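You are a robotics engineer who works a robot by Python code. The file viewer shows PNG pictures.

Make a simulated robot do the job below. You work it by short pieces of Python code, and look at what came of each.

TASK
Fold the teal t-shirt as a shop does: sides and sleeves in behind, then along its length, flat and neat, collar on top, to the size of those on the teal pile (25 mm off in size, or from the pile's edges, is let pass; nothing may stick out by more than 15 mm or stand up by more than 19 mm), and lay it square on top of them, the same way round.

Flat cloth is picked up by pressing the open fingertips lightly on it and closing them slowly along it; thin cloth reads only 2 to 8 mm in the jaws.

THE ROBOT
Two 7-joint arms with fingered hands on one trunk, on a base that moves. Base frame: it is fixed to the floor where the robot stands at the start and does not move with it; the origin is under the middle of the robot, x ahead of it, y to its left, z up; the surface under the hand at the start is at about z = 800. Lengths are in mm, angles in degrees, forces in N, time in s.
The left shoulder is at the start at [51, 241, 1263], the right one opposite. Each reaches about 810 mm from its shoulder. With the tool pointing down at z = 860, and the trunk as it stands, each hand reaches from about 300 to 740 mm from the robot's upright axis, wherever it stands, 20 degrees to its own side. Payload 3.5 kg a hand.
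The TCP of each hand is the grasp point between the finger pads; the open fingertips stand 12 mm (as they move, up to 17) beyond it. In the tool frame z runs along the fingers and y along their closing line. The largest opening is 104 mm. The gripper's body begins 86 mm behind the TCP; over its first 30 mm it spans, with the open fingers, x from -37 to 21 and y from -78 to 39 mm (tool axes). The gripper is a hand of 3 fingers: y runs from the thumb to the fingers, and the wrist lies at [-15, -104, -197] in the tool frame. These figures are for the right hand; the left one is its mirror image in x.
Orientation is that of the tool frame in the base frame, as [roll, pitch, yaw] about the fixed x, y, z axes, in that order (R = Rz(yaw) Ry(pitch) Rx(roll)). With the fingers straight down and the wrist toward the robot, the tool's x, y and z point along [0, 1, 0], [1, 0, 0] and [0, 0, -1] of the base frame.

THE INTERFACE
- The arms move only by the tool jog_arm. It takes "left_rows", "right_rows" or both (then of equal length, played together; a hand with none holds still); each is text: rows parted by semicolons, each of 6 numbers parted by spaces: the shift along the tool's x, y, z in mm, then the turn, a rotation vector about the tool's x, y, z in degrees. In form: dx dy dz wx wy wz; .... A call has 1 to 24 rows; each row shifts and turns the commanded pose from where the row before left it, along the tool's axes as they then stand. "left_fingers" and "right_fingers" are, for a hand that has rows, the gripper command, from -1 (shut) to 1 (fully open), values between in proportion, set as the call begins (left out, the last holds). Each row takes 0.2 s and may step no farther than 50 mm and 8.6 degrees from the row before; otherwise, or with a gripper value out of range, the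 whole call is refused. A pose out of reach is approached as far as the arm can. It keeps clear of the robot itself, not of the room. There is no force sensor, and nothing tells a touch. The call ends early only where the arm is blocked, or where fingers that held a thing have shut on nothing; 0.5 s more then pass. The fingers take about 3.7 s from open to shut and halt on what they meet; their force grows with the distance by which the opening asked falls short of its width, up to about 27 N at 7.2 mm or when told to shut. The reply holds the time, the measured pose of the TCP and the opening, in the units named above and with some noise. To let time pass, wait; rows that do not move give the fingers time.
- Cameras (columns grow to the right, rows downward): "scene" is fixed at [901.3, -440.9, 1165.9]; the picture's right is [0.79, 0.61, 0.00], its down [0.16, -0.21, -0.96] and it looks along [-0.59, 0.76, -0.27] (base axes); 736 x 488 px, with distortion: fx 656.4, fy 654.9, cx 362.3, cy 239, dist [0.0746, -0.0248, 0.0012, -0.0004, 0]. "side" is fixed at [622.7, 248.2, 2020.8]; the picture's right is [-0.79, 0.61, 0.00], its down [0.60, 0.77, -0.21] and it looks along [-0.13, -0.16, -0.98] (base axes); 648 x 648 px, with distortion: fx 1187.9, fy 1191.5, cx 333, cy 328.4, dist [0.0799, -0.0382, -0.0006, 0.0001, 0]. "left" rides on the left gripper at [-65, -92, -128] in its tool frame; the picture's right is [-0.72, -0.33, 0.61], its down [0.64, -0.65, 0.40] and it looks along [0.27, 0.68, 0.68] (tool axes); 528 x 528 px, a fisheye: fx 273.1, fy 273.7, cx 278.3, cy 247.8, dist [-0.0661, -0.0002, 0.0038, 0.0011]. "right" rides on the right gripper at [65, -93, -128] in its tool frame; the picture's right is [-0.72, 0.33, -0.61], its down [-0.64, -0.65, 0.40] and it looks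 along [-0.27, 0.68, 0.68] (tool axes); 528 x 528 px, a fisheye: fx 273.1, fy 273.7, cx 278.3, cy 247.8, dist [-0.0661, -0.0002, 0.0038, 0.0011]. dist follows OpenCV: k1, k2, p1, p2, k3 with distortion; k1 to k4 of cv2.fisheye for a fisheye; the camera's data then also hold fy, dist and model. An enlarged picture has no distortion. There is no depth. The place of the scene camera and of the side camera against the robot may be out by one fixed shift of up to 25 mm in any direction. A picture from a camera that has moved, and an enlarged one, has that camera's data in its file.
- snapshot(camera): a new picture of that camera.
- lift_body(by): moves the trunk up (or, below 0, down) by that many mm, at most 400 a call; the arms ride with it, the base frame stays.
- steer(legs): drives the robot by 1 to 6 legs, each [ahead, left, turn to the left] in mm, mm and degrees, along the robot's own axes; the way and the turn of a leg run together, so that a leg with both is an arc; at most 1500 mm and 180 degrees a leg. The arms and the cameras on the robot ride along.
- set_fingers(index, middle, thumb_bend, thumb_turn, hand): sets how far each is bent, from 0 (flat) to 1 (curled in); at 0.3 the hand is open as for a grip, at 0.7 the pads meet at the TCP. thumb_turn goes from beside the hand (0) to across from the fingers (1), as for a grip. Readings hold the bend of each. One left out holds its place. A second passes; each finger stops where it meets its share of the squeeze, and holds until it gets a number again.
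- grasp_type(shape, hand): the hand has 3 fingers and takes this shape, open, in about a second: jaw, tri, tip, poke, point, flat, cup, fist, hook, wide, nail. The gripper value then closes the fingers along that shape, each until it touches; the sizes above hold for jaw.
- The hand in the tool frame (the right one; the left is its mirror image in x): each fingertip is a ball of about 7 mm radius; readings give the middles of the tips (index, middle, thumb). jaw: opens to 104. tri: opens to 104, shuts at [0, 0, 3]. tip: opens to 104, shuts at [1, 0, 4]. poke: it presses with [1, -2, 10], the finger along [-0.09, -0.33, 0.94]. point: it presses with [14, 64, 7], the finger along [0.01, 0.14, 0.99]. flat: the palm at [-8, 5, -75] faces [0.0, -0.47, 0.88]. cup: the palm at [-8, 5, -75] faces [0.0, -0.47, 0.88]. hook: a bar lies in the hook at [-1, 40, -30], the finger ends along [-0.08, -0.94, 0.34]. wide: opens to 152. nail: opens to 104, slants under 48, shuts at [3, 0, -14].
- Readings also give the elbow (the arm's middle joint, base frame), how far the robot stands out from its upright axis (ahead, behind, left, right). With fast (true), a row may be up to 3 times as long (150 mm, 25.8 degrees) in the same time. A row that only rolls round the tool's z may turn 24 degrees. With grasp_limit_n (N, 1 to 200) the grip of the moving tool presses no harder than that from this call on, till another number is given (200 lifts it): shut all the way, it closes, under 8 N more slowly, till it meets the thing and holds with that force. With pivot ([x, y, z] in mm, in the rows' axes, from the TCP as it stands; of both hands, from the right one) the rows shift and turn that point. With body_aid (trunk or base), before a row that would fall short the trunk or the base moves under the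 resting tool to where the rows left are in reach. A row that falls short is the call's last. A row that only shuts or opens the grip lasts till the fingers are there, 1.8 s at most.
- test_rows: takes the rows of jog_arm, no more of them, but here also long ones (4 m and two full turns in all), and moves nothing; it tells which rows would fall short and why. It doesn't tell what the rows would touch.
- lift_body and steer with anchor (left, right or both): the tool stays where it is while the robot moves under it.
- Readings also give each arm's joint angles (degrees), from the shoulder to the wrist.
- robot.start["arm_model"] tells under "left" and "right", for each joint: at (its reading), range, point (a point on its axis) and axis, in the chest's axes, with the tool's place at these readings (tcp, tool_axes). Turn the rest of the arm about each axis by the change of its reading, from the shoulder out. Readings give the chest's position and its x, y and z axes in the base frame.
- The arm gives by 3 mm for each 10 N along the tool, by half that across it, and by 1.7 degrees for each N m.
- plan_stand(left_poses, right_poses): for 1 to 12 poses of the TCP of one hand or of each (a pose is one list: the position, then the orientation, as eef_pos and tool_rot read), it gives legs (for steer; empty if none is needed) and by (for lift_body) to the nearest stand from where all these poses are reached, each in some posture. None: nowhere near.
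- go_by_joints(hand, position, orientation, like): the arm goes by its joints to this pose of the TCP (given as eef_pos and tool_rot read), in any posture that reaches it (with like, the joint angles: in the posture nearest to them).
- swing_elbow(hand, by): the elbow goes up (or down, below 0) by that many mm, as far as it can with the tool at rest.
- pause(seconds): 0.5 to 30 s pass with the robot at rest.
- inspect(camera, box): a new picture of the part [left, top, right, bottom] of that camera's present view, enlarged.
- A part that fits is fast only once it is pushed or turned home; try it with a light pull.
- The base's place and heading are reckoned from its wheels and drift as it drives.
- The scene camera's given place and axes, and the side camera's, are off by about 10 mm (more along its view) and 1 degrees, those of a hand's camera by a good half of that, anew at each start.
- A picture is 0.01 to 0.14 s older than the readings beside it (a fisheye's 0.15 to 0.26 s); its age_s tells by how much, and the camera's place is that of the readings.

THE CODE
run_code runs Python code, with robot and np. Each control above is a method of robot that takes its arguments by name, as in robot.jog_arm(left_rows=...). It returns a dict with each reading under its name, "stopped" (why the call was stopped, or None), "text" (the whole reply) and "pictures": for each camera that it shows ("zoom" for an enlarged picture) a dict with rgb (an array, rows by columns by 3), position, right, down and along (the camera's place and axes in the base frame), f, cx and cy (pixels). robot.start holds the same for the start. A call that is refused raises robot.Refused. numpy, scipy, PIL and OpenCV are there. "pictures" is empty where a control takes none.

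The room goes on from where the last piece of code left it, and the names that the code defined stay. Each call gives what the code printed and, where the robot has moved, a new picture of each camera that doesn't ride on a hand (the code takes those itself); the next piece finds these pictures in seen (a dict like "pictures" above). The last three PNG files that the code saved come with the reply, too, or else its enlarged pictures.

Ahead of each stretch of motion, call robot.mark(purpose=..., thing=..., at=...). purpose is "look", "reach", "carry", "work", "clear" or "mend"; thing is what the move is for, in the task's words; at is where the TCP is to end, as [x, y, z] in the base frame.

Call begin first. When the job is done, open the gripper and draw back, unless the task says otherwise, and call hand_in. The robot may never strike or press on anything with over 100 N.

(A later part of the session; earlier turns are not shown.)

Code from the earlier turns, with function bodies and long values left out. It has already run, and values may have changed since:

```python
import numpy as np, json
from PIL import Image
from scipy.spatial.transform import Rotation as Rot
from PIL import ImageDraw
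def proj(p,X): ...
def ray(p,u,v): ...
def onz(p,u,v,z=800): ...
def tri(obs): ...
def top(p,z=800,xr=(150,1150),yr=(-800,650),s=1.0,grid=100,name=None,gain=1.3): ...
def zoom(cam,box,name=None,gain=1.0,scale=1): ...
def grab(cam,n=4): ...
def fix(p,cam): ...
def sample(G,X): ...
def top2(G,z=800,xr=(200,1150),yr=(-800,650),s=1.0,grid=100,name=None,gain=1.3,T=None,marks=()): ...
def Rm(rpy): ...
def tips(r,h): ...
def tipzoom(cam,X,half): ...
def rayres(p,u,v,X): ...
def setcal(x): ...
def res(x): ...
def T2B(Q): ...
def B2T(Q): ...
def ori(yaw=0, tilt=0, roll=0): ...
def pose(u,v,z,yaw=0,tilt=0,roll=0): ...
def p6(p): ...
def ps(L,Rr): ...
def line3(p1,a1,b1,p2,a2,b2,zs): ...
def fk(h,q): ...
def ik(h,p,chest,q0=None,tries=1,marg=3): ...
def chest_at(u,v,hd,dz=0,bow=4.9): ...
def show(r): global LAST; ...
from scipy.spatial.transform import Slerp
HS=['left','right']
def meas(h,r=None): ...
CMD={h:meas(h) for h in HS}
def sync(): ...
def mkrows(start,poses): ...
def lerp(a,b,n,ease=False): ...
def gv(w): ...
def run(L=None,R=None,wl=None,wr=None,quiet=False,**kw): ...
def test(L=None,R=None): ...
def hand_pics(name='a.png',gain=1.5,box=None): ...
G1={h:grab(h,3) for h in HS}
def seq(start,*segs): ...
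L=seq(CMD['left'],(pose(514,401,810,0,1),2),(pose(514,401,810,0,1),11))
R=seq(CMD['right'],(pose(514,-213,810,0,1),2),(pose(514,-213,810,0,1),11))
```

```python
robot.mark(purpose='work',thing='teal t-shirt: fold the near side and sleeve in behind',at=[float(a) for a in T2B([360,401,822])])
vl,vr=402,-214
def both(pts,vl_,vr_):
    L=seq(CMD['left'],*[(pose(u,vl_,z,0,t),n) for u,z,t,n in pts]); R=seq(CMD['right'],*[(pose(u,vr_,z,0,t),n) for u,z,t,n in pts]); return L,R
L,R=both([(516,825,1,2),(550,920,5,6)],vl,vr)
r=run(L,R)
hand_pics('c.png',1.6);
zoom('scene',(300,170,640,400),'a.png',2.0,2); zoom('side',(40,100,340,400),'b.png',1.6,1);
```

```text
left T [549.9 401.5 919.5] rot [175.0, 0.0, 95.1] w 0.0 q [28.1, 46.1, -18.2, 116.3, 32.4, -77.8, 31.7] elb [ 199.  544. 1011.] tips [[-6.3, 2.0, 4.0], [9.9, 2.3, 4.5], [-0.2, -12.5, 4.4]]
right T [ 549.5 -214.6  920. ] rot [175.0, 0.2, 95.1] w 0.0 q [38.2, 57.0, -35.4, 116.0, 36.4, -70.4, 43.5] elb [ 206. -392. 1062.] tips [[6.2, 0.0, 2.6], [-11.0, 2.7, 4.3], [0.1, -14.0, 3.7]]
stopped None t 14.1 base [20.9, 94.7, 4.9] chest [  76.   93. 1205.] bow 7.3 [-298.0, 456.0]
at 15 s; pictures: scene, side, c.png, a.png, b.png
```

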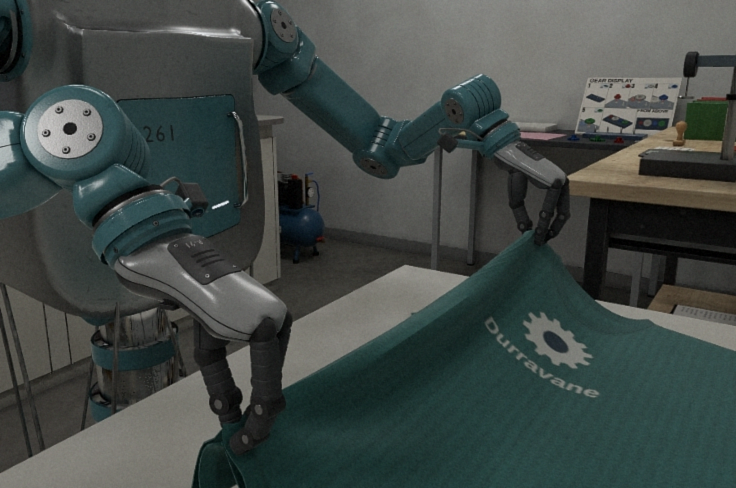

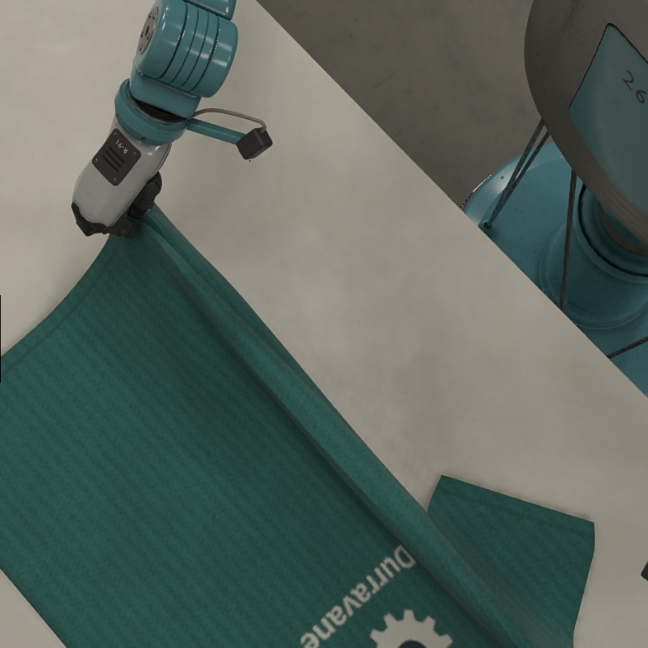

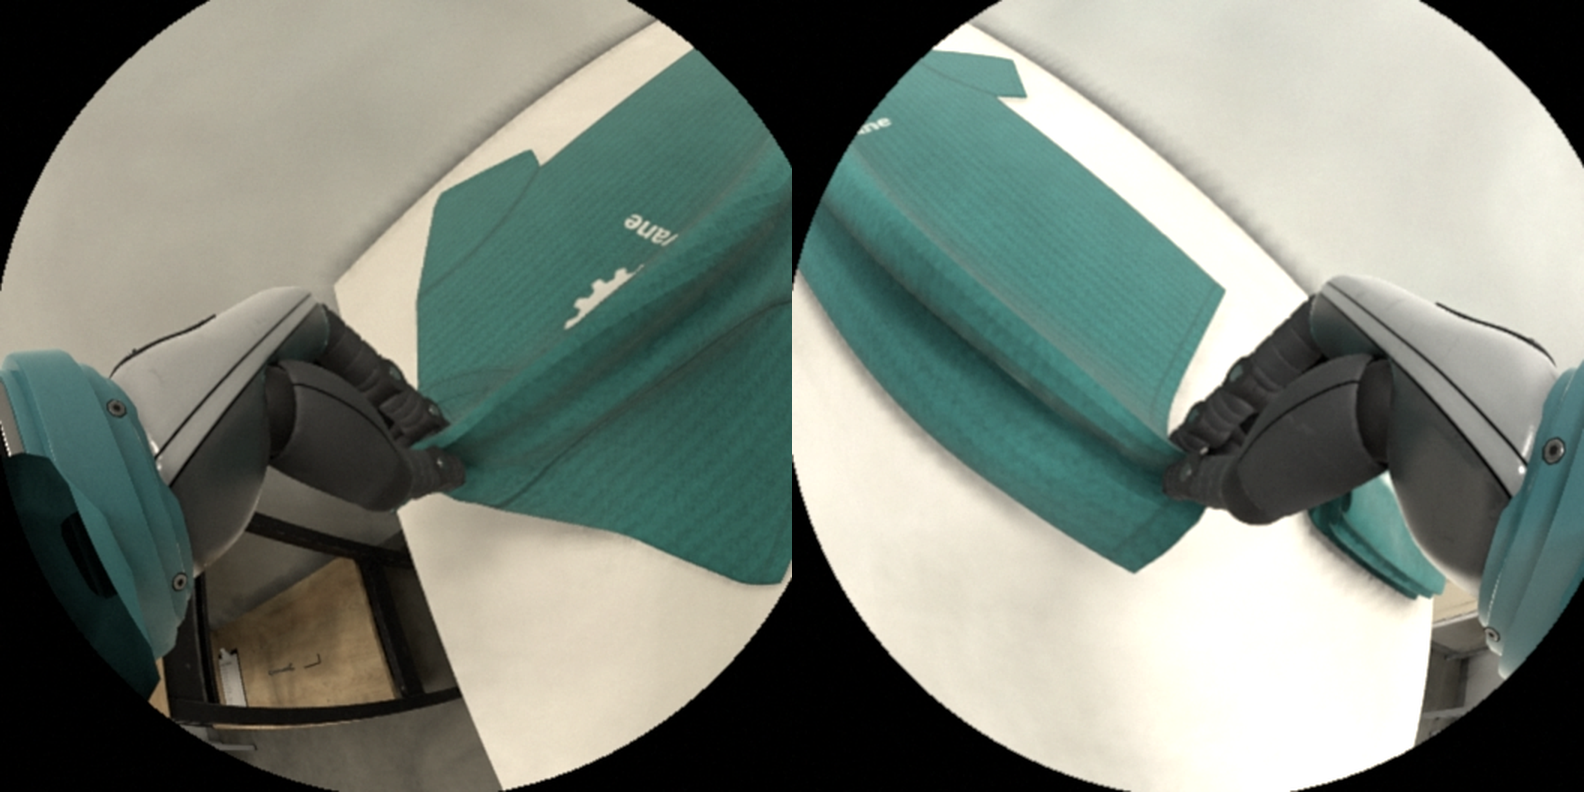

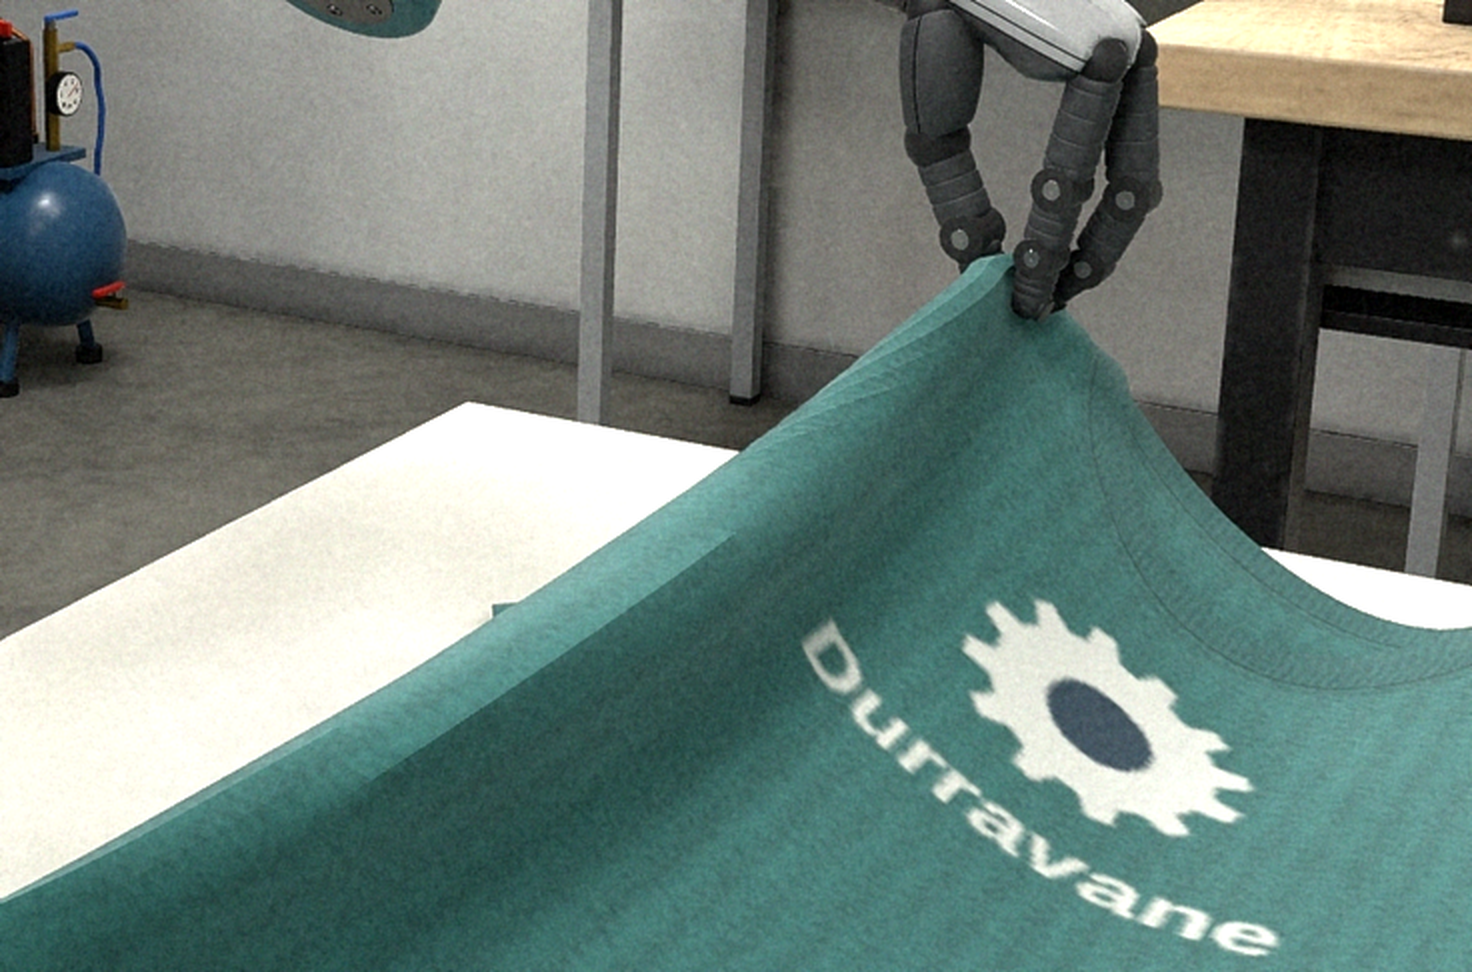

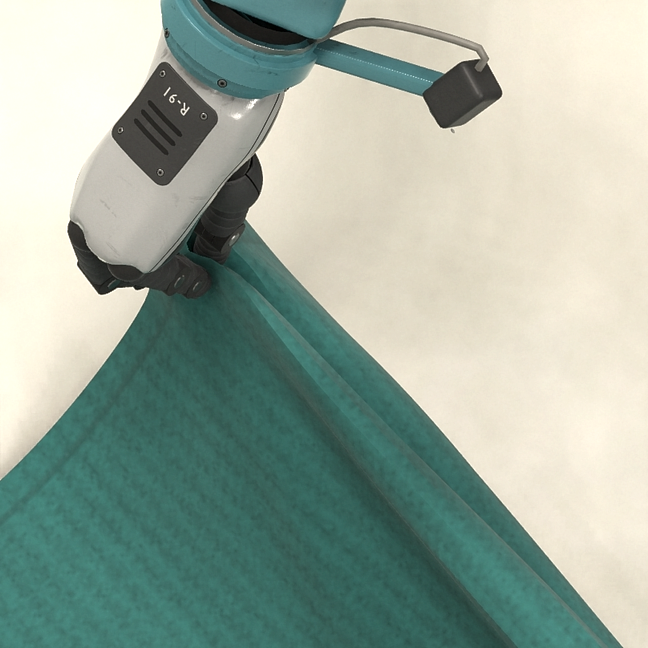

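```python
zoom('scene',(170,390,320,488),'a.png',2.6,2)
sc=fix(seen['scene'],'scene')
I=Image.fromarray(np.clip(seen['scene']['rgb']*1.8,0,255).astype(np.uint8)).resize((1472,976)); d=ImageDraw.Draw(I)
for dz in [0,-20,-40]:
    uv=proj(sc,np.array([T2B([545,v,920+dz]) for v in np.linspace(-214,402,10)]))*2
    d.line([tuple(a) for a in uv],fill=(255,0,0))
I.save('b.png')
```

```text
at 15 s; pictures: a.png, b.png
```

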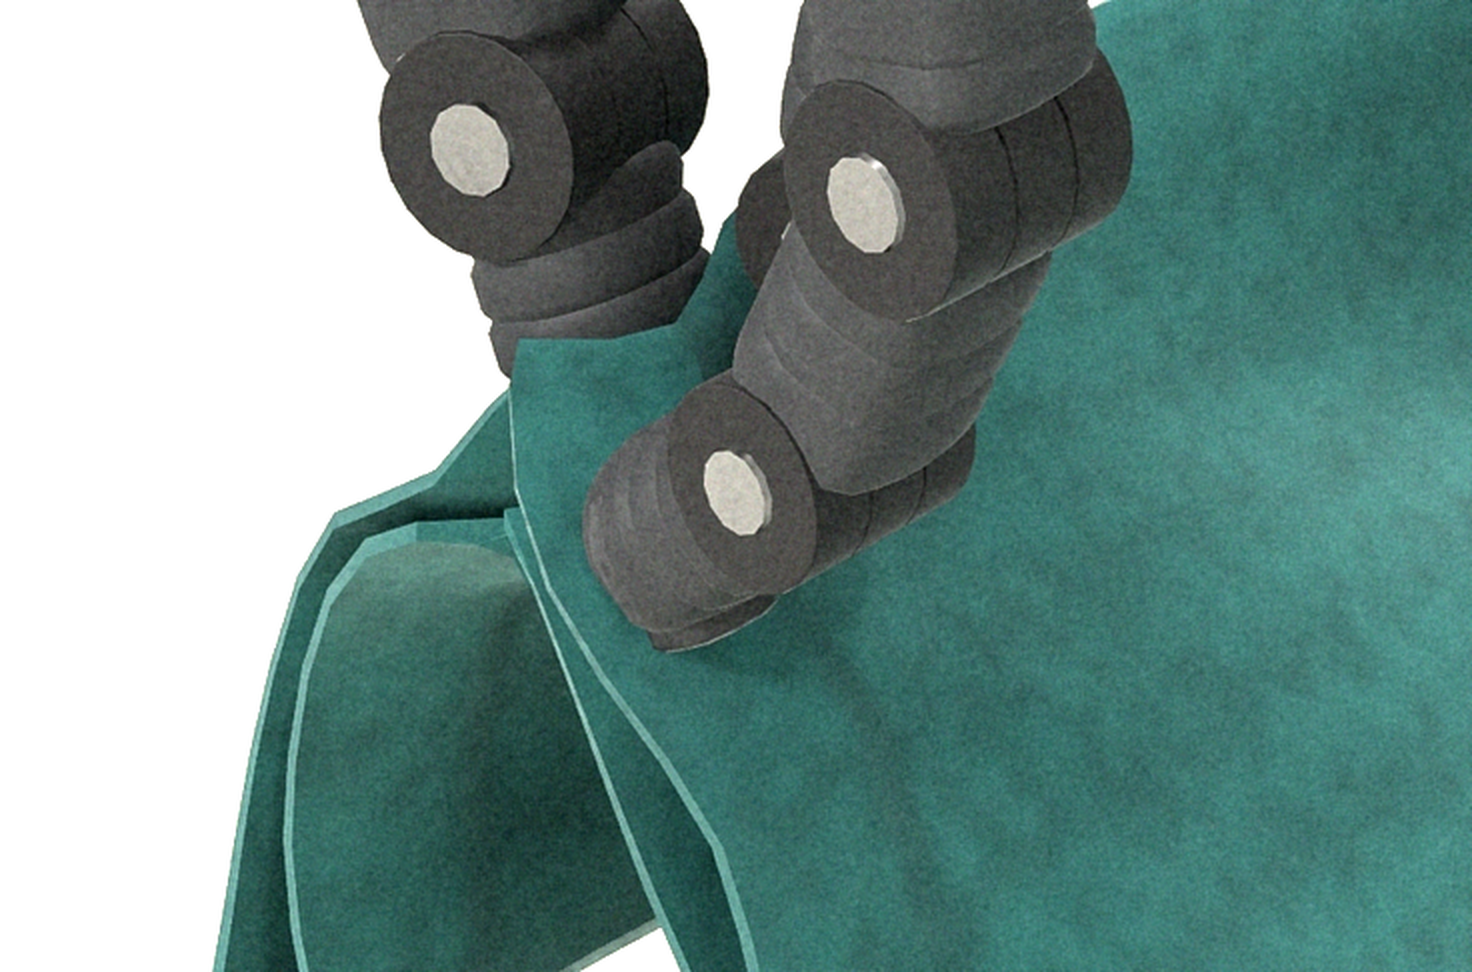

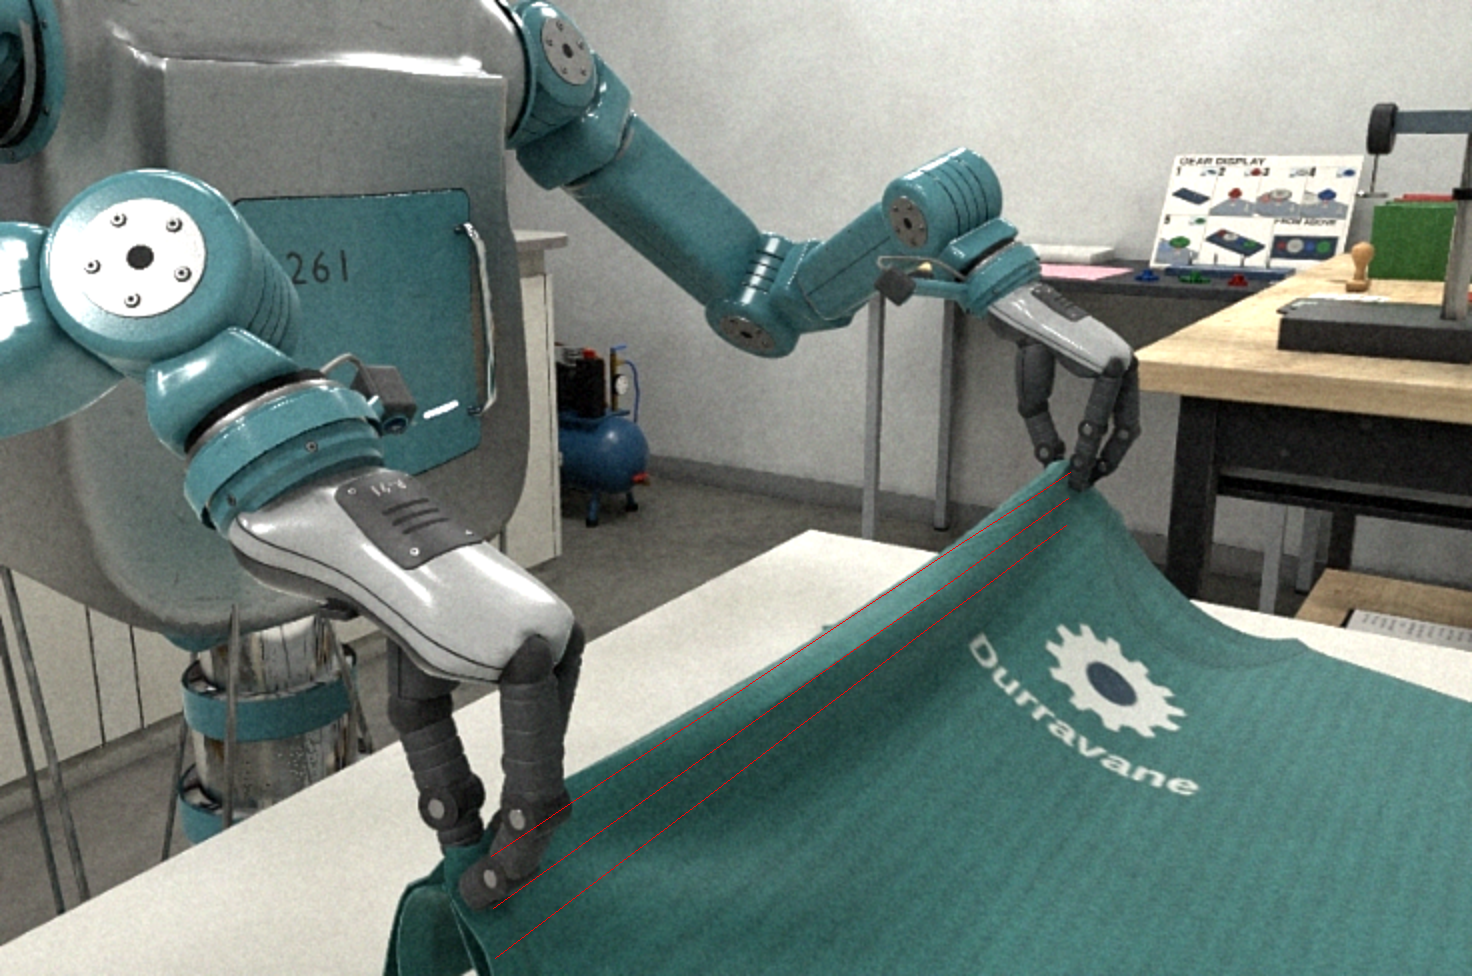

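```python
L,R=both([(610,1030,10,7),(612,1052,12,3)],vl,vr)
test(L,R)
r=run(L,R)
hand_pics('c.png',1.6);
def scene_pic(name='a.png',gain=1.8):
    p=robot.snapshot(camera='scene')['pictures']['scene']; Image.fromarray(np.clip(p['rgb']*gain,0,255).astype(np.uint8)).resize((1472,976),Image.LANCZOS).save(name); return p
scene_pic();
```

```text
every row is in reach
left fingertips at the last pose, as now bent (base frame): [[577.0, 449.0, 1048.0], [577.0, 465.0, 1047.0], [562.0, 454.0, 1045.0]]
right fingertips at the last pose, as now bent (base frame): [[629.0, -152.0, 1049.0], [633.0, -169.0, 1048.0], [616.0, -160.0, 1045.0]]
left T [ 612.1  401.5 1051.1] rot [168.0, 0.3, 95.0] w 0.0 q [50.9, 42.1, -19.0, 109.5, 37.0, -87.4, 27.1] elb [ 276.  528. 1053.] tips [[-6.3, 2.0, 4.0], [9.9, 2.3, 4.5], [-0.2, -12.5, 4.4]]
right T [ 612.2 -213.7 1051.2] rot [167.9, -0.1, 94.9] w 0.0 q [58.8, 51.3, -33.9, 109.2, 42.8, -80.0, 36.6] elb [ 266. -374. 1094.] tips [[6.7, -0.3, 3.2], [-11.0, 2.7, 4.3], [-0.8, -12.9, 3.1]]
stopped None t 17.1 base [20.9, 94.7, 4.9] chest [  76.   93. 1204.] bow 7.4 [-298.0, 456.0]
at 18 s; pictures: scene, side, c.png, a.png
```

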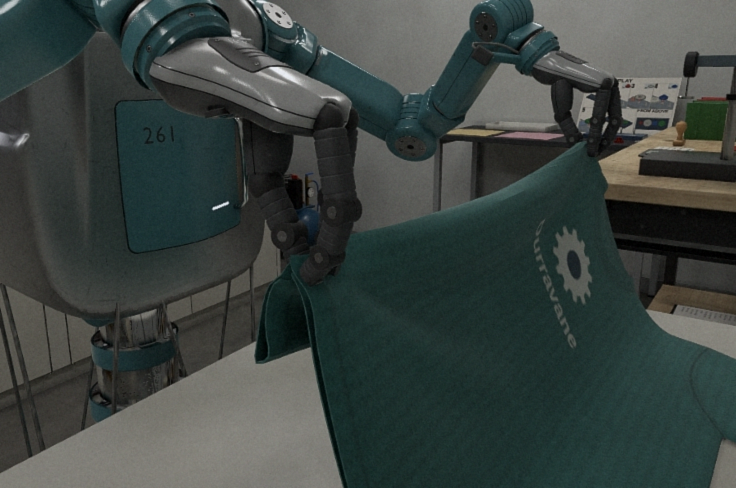

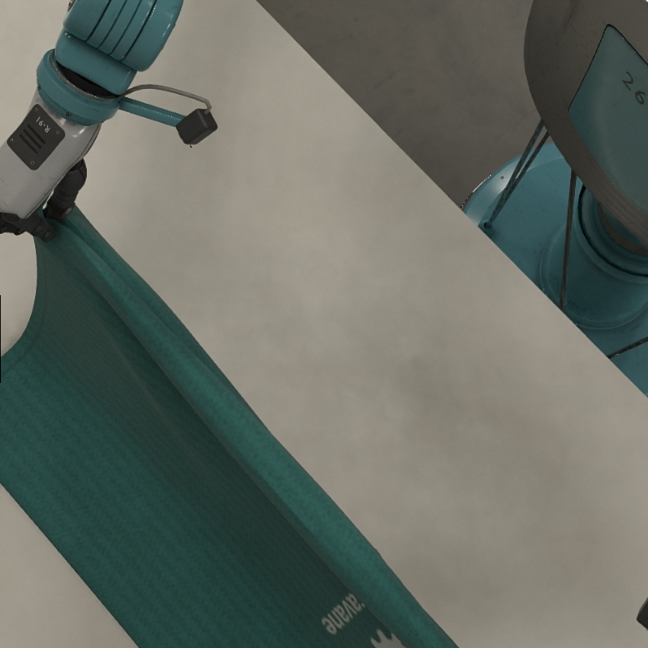

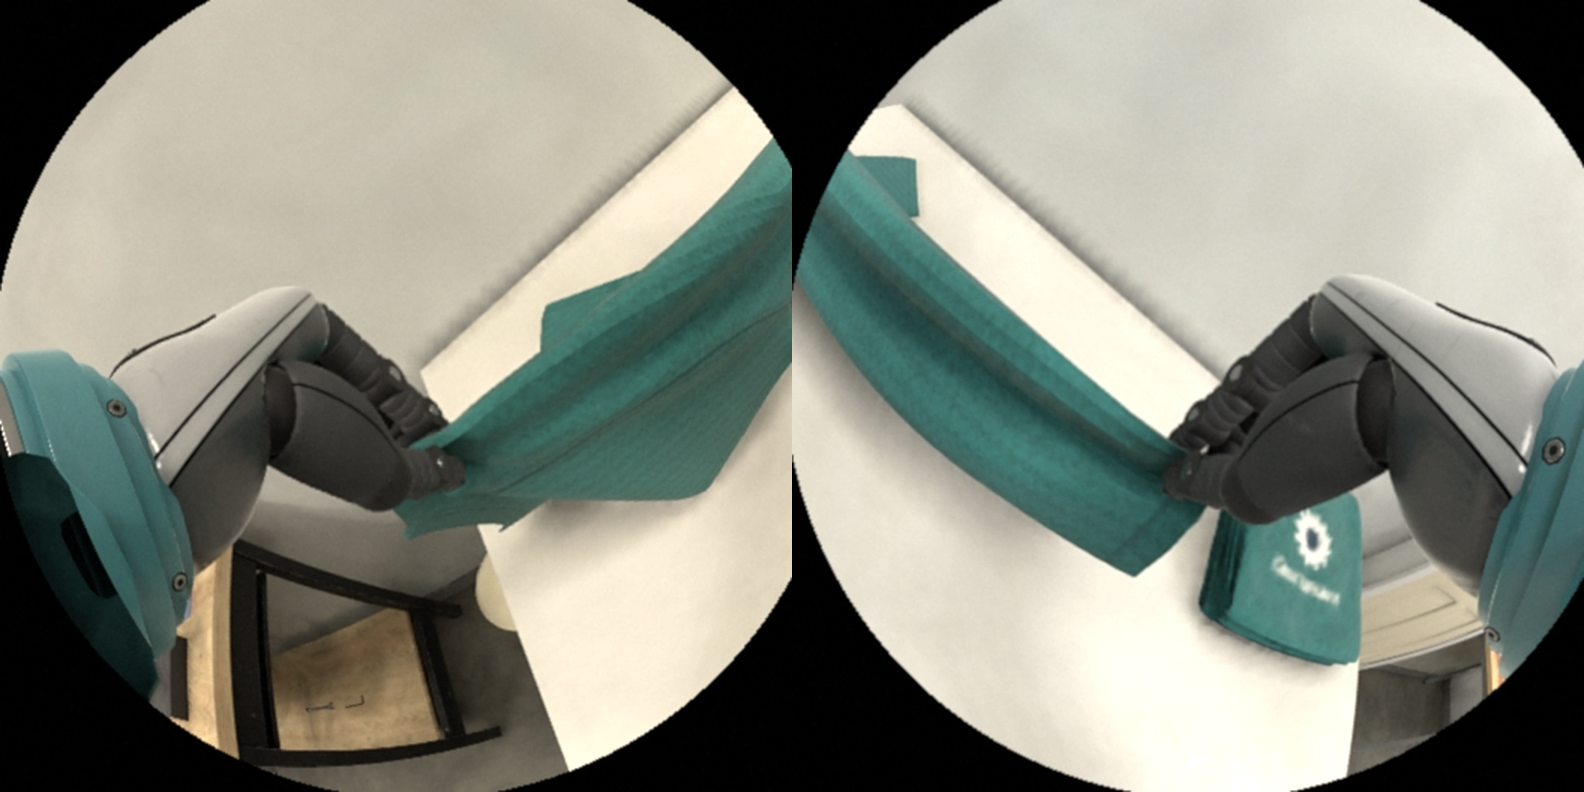

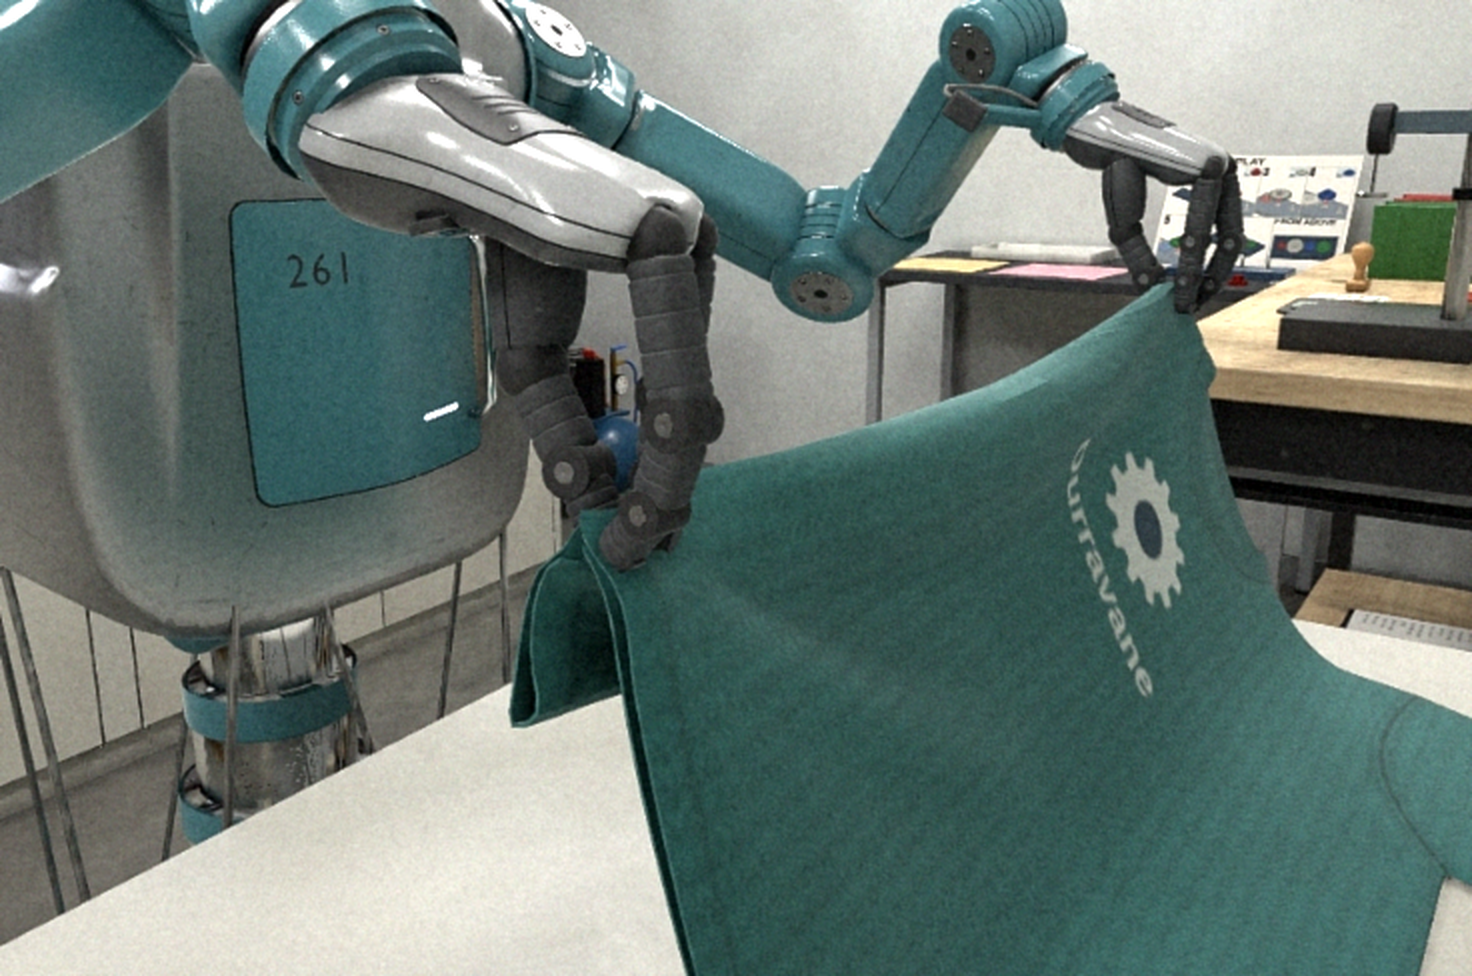

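```python
G2={h:grab(h,4) for h in HS}
lf=fix(G2['left']['base'],'left'); rt=fix(G2['right']['base'],'right')
def onplane(p,u,v,axis,val):
    w=B2T(ray(p,u,v)); o=B2T(p['position']); return (o+w*(val-o[axis])/w[axis]).round(1)
for v in [280,295,310]: print('sleeve tip',onplane(lf,710/1.5,487/1.5,1,v))
for v in [-225,-235]: print('hem corner',onplane(rt,(1135-792)/1.5,575/1.5,1,v))
top2(G2['right'],z=855,xr=(580,1050),yr=(-780,-330),s=2.2,grid=50,T=T2B,name='a.png',gain=1.4)
zoom('left',(330,150,528,380),'b.png',1.8,2)
Z4=zoom('right',(260,320,400,460),'c.png',1.5,2)
```

```text
sleeve tip [619.2 280.  723.5]
sleeve tip [584.6 295.  839. ]
sleeve tip [550.  310.  954.4]
hem corner [ 569.  -225.  1009.2]
hem corner [ 578.6 -235.   989. ]
at 18 s; pictures: a.png, b.png, c.png
```

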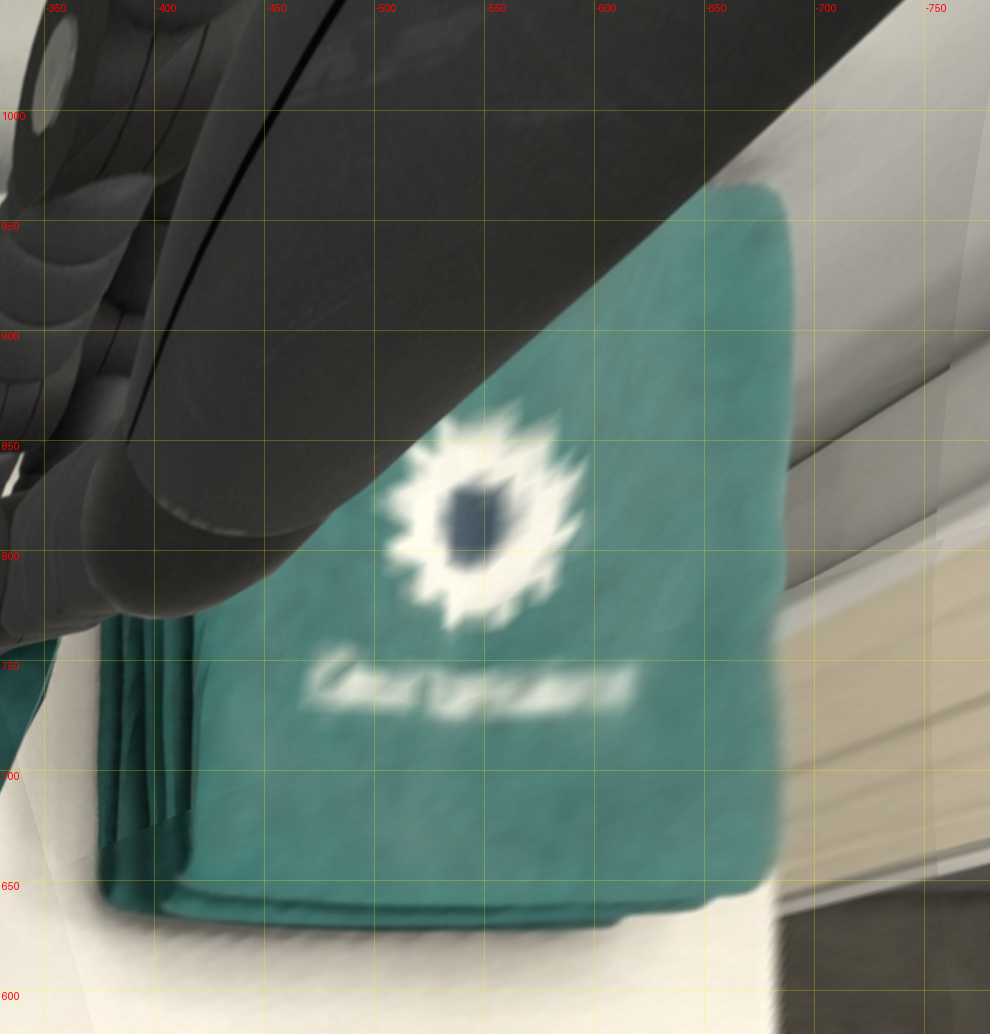

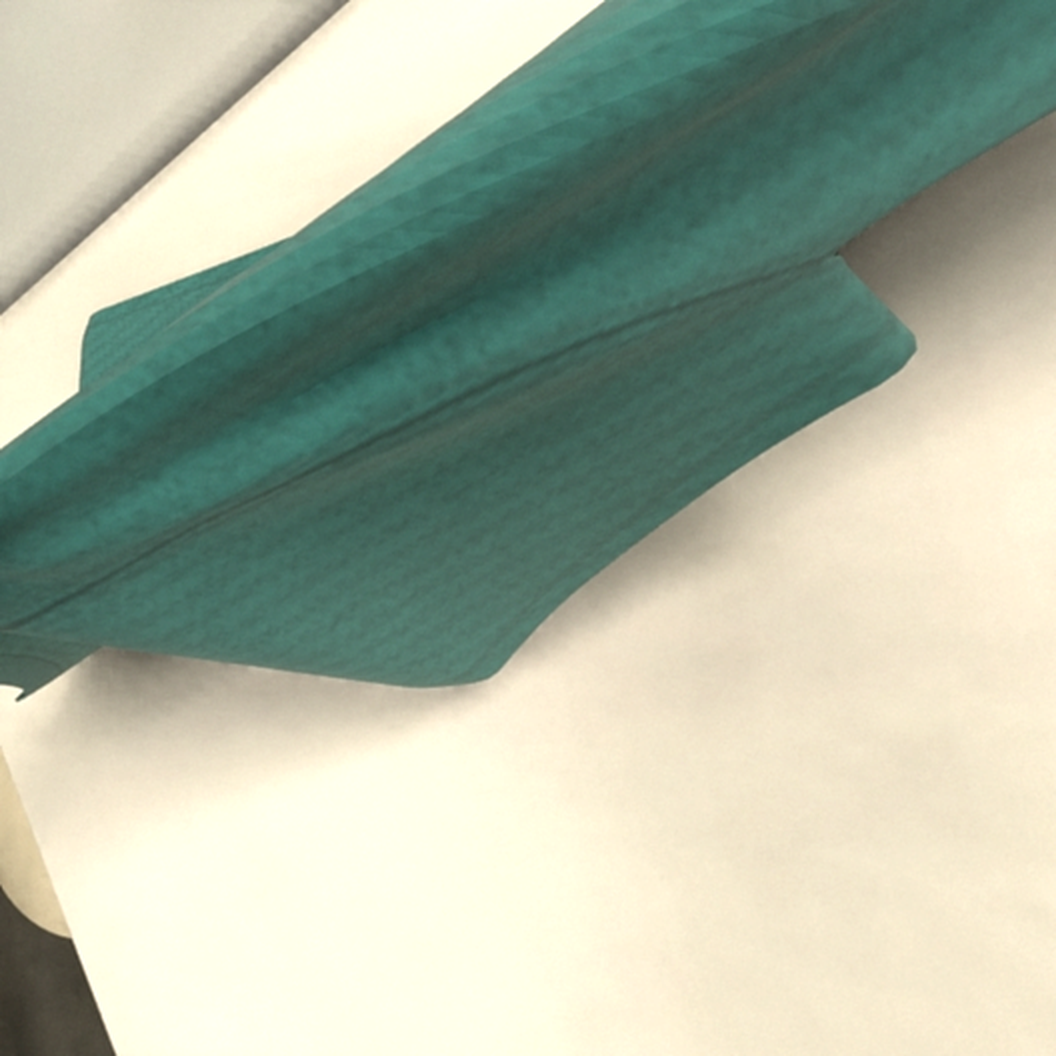

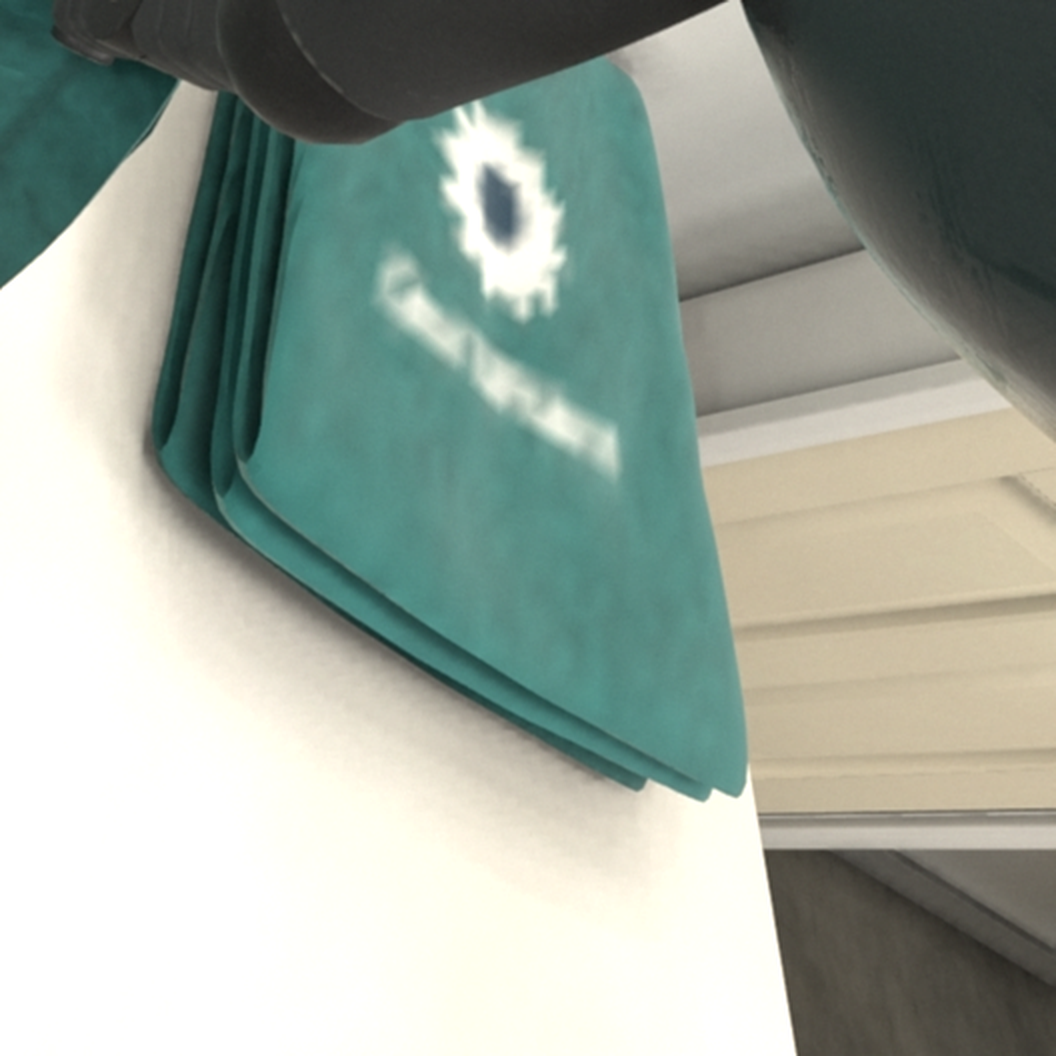

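```python
vl,vr=404,-216
L,R=both([(605,1072,13,2),(585,1072,14,2)],vl,vr)
r=run(L,R)
Z5=zoom('left',(330,150,528,380),'b.png',1.8,2)
hand_pics('c.png',1.6); scene_pic();
```

```text
left T [ 585.7  403.8 1070.9] rot [165.9, 0.2, 95.1] w 0.0 q [48.5, 45.2, -15.5, 117.2, 38.7, -90.2, 29.7] elb [ 262.  542. 1055.] tips [[-6.3, 2.0, 4.0], [9.9, 2.3, 4.5], [-0.2, -12.5, 4.4]]
right T [ 585.5 -215.8 1071.6] rot [166.3, 0.2, 95.1] w 0.0 q [57.3, 55.4, -31.0, 116.7, 44.8, -82.3, 39.3] elb [ 250. -388. 1102.] tips [[6.7, -0.3, 3.2], [-11.0, 2.7, 4.3], [-0.8, -12.9, 3.1]]
stopped None t 19.0 base [20.9, 94.7, 4.9] chest [  76.   93. 1204.] bow 7.4 [-298.0, 456.0]
at 20 s; pictures: scene, side, b.png, c.png, a.png
```

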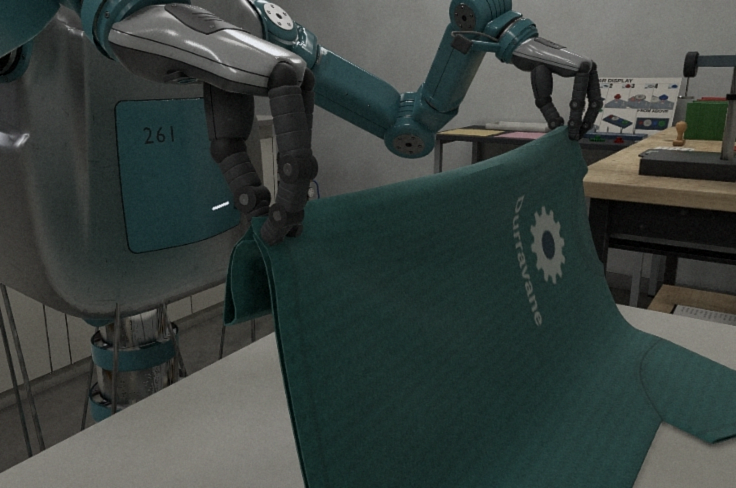

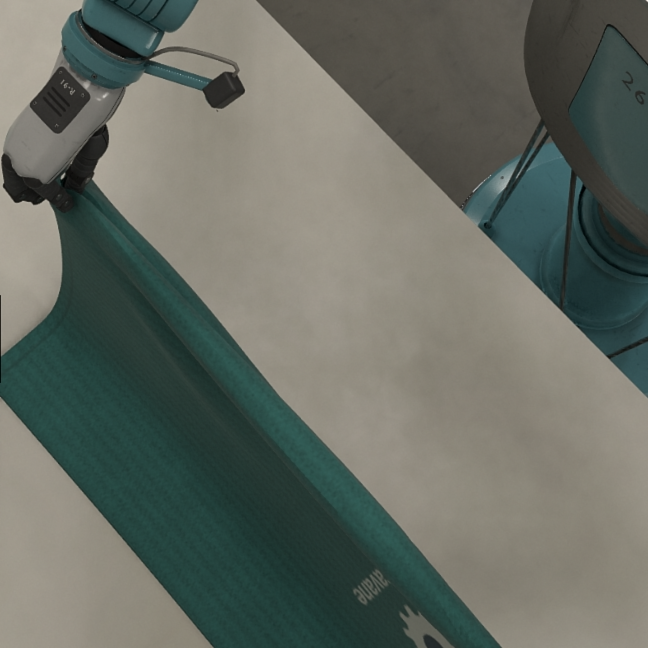

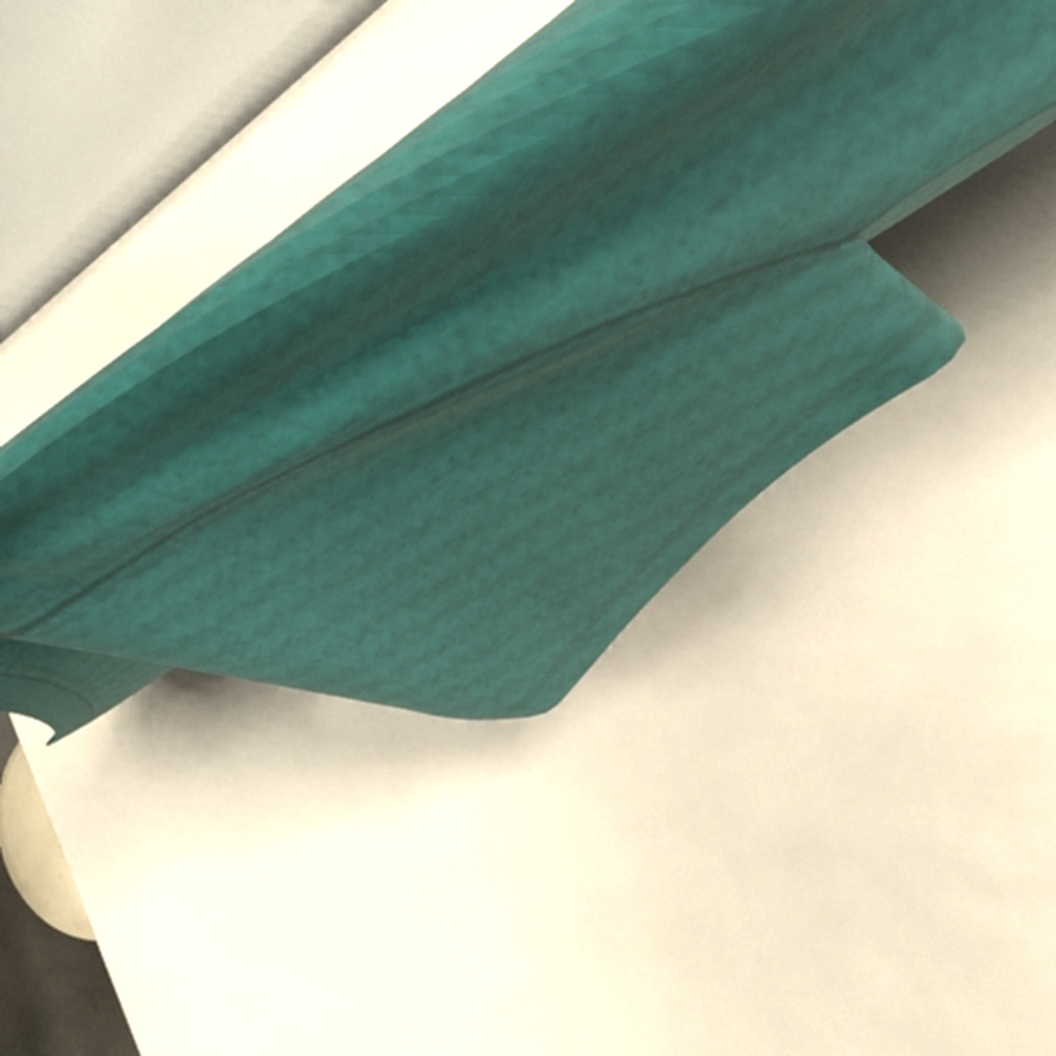

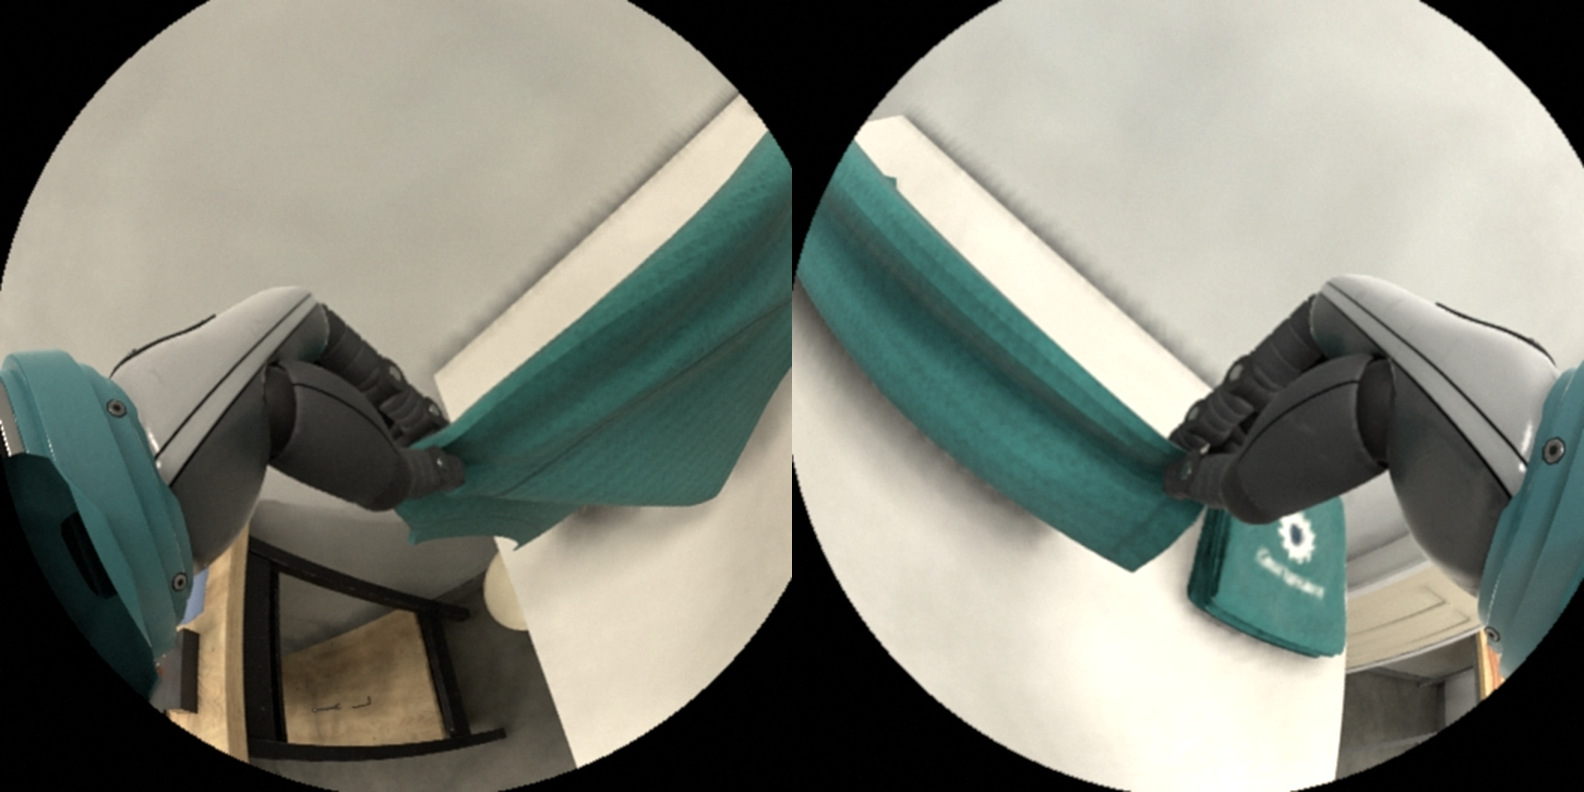

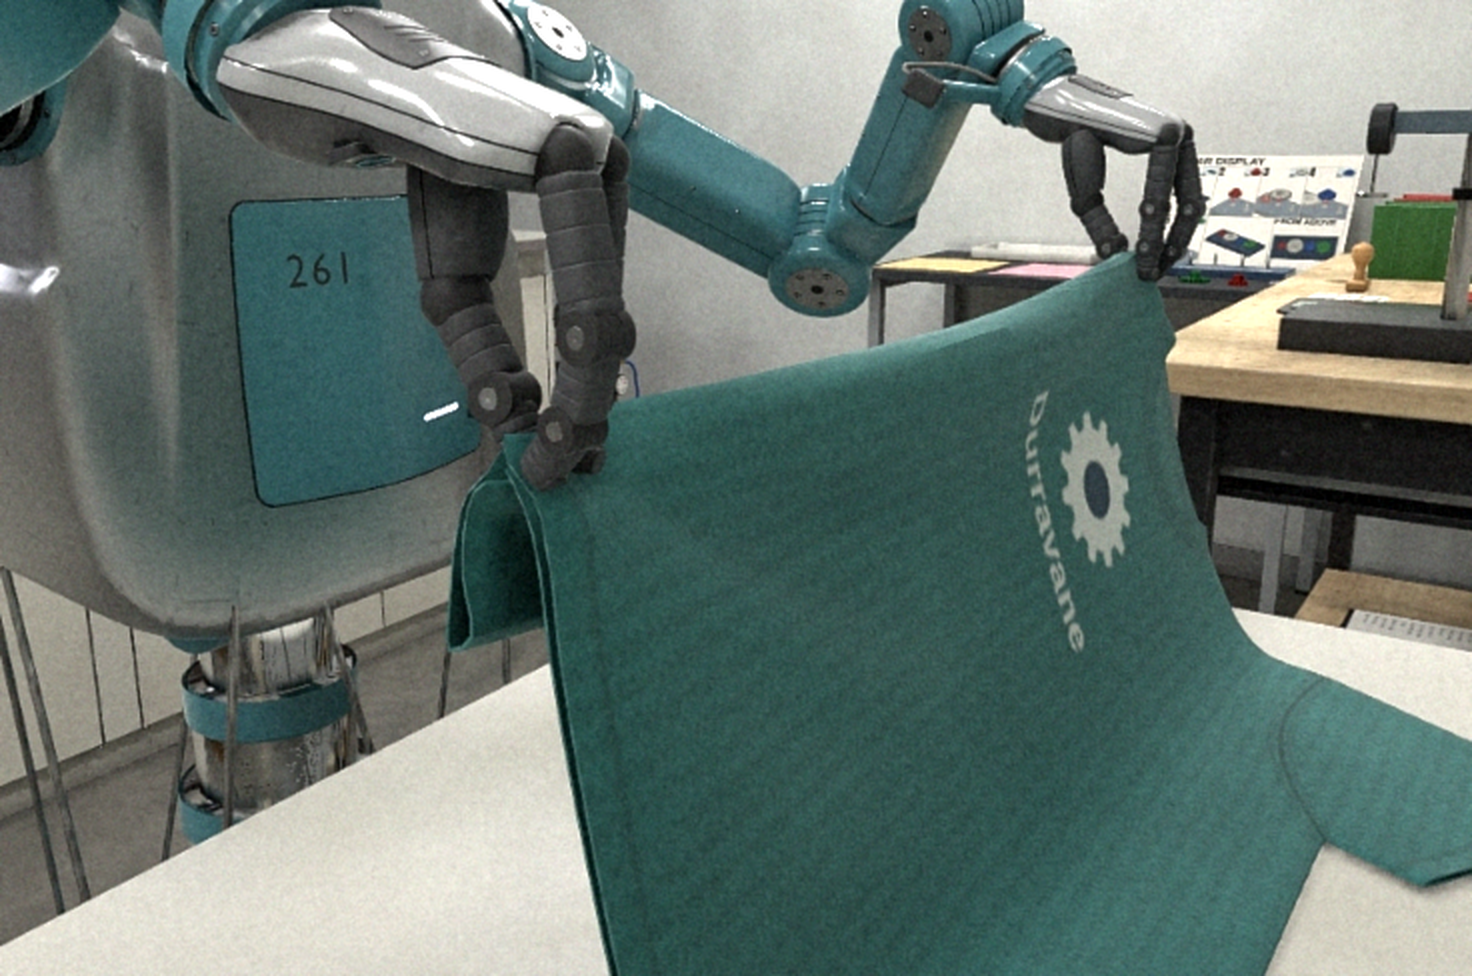

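```python
L,R=both([(574,1035,15,2),(560,1018,16,1),(530,1003,17,2),(500,975,19,2)],vl,vr)
r=run(L,R)
Z5=zoom('left',(330,150,528,380),'b.png',1.8,2)
hand_pics('c.png',1.6); scene_pic();
```

```text
left T [500.3 403.6 974.5] rot [161.1, 0.4, 95.2] w 0.0 q [8.4, 51.2, -1.8, 137.1, 26.4, -72.4, 38.1] elb [ 130.  568. 1013.] tips [[-6.3, 2.0, 4.0], [9.9, 2.3, 4.5], [-0.2, -12.5, 4.4]]
right T [ 500.4 -215.6  974.9] rot [161.1, 0.0, 94.9] w 0.0 q [23.2, 73.4, -27.0, 136.9, 23.9, -62.6, 62.7] elb [ 145. -433. 1114.] tips [[6.0, 1.3, 3.9], [-11.0, 2.7, 4.3], [-0.8, -12.9, 3.1]]
stopped None t 22.6 base [21.0, 94.7, 4.9] chest [  76.   93. 1205.] bow 7.4 [-298.0, 456.0]
at 24 s; pictures: scene, side, b.png, c.png, a.png
```

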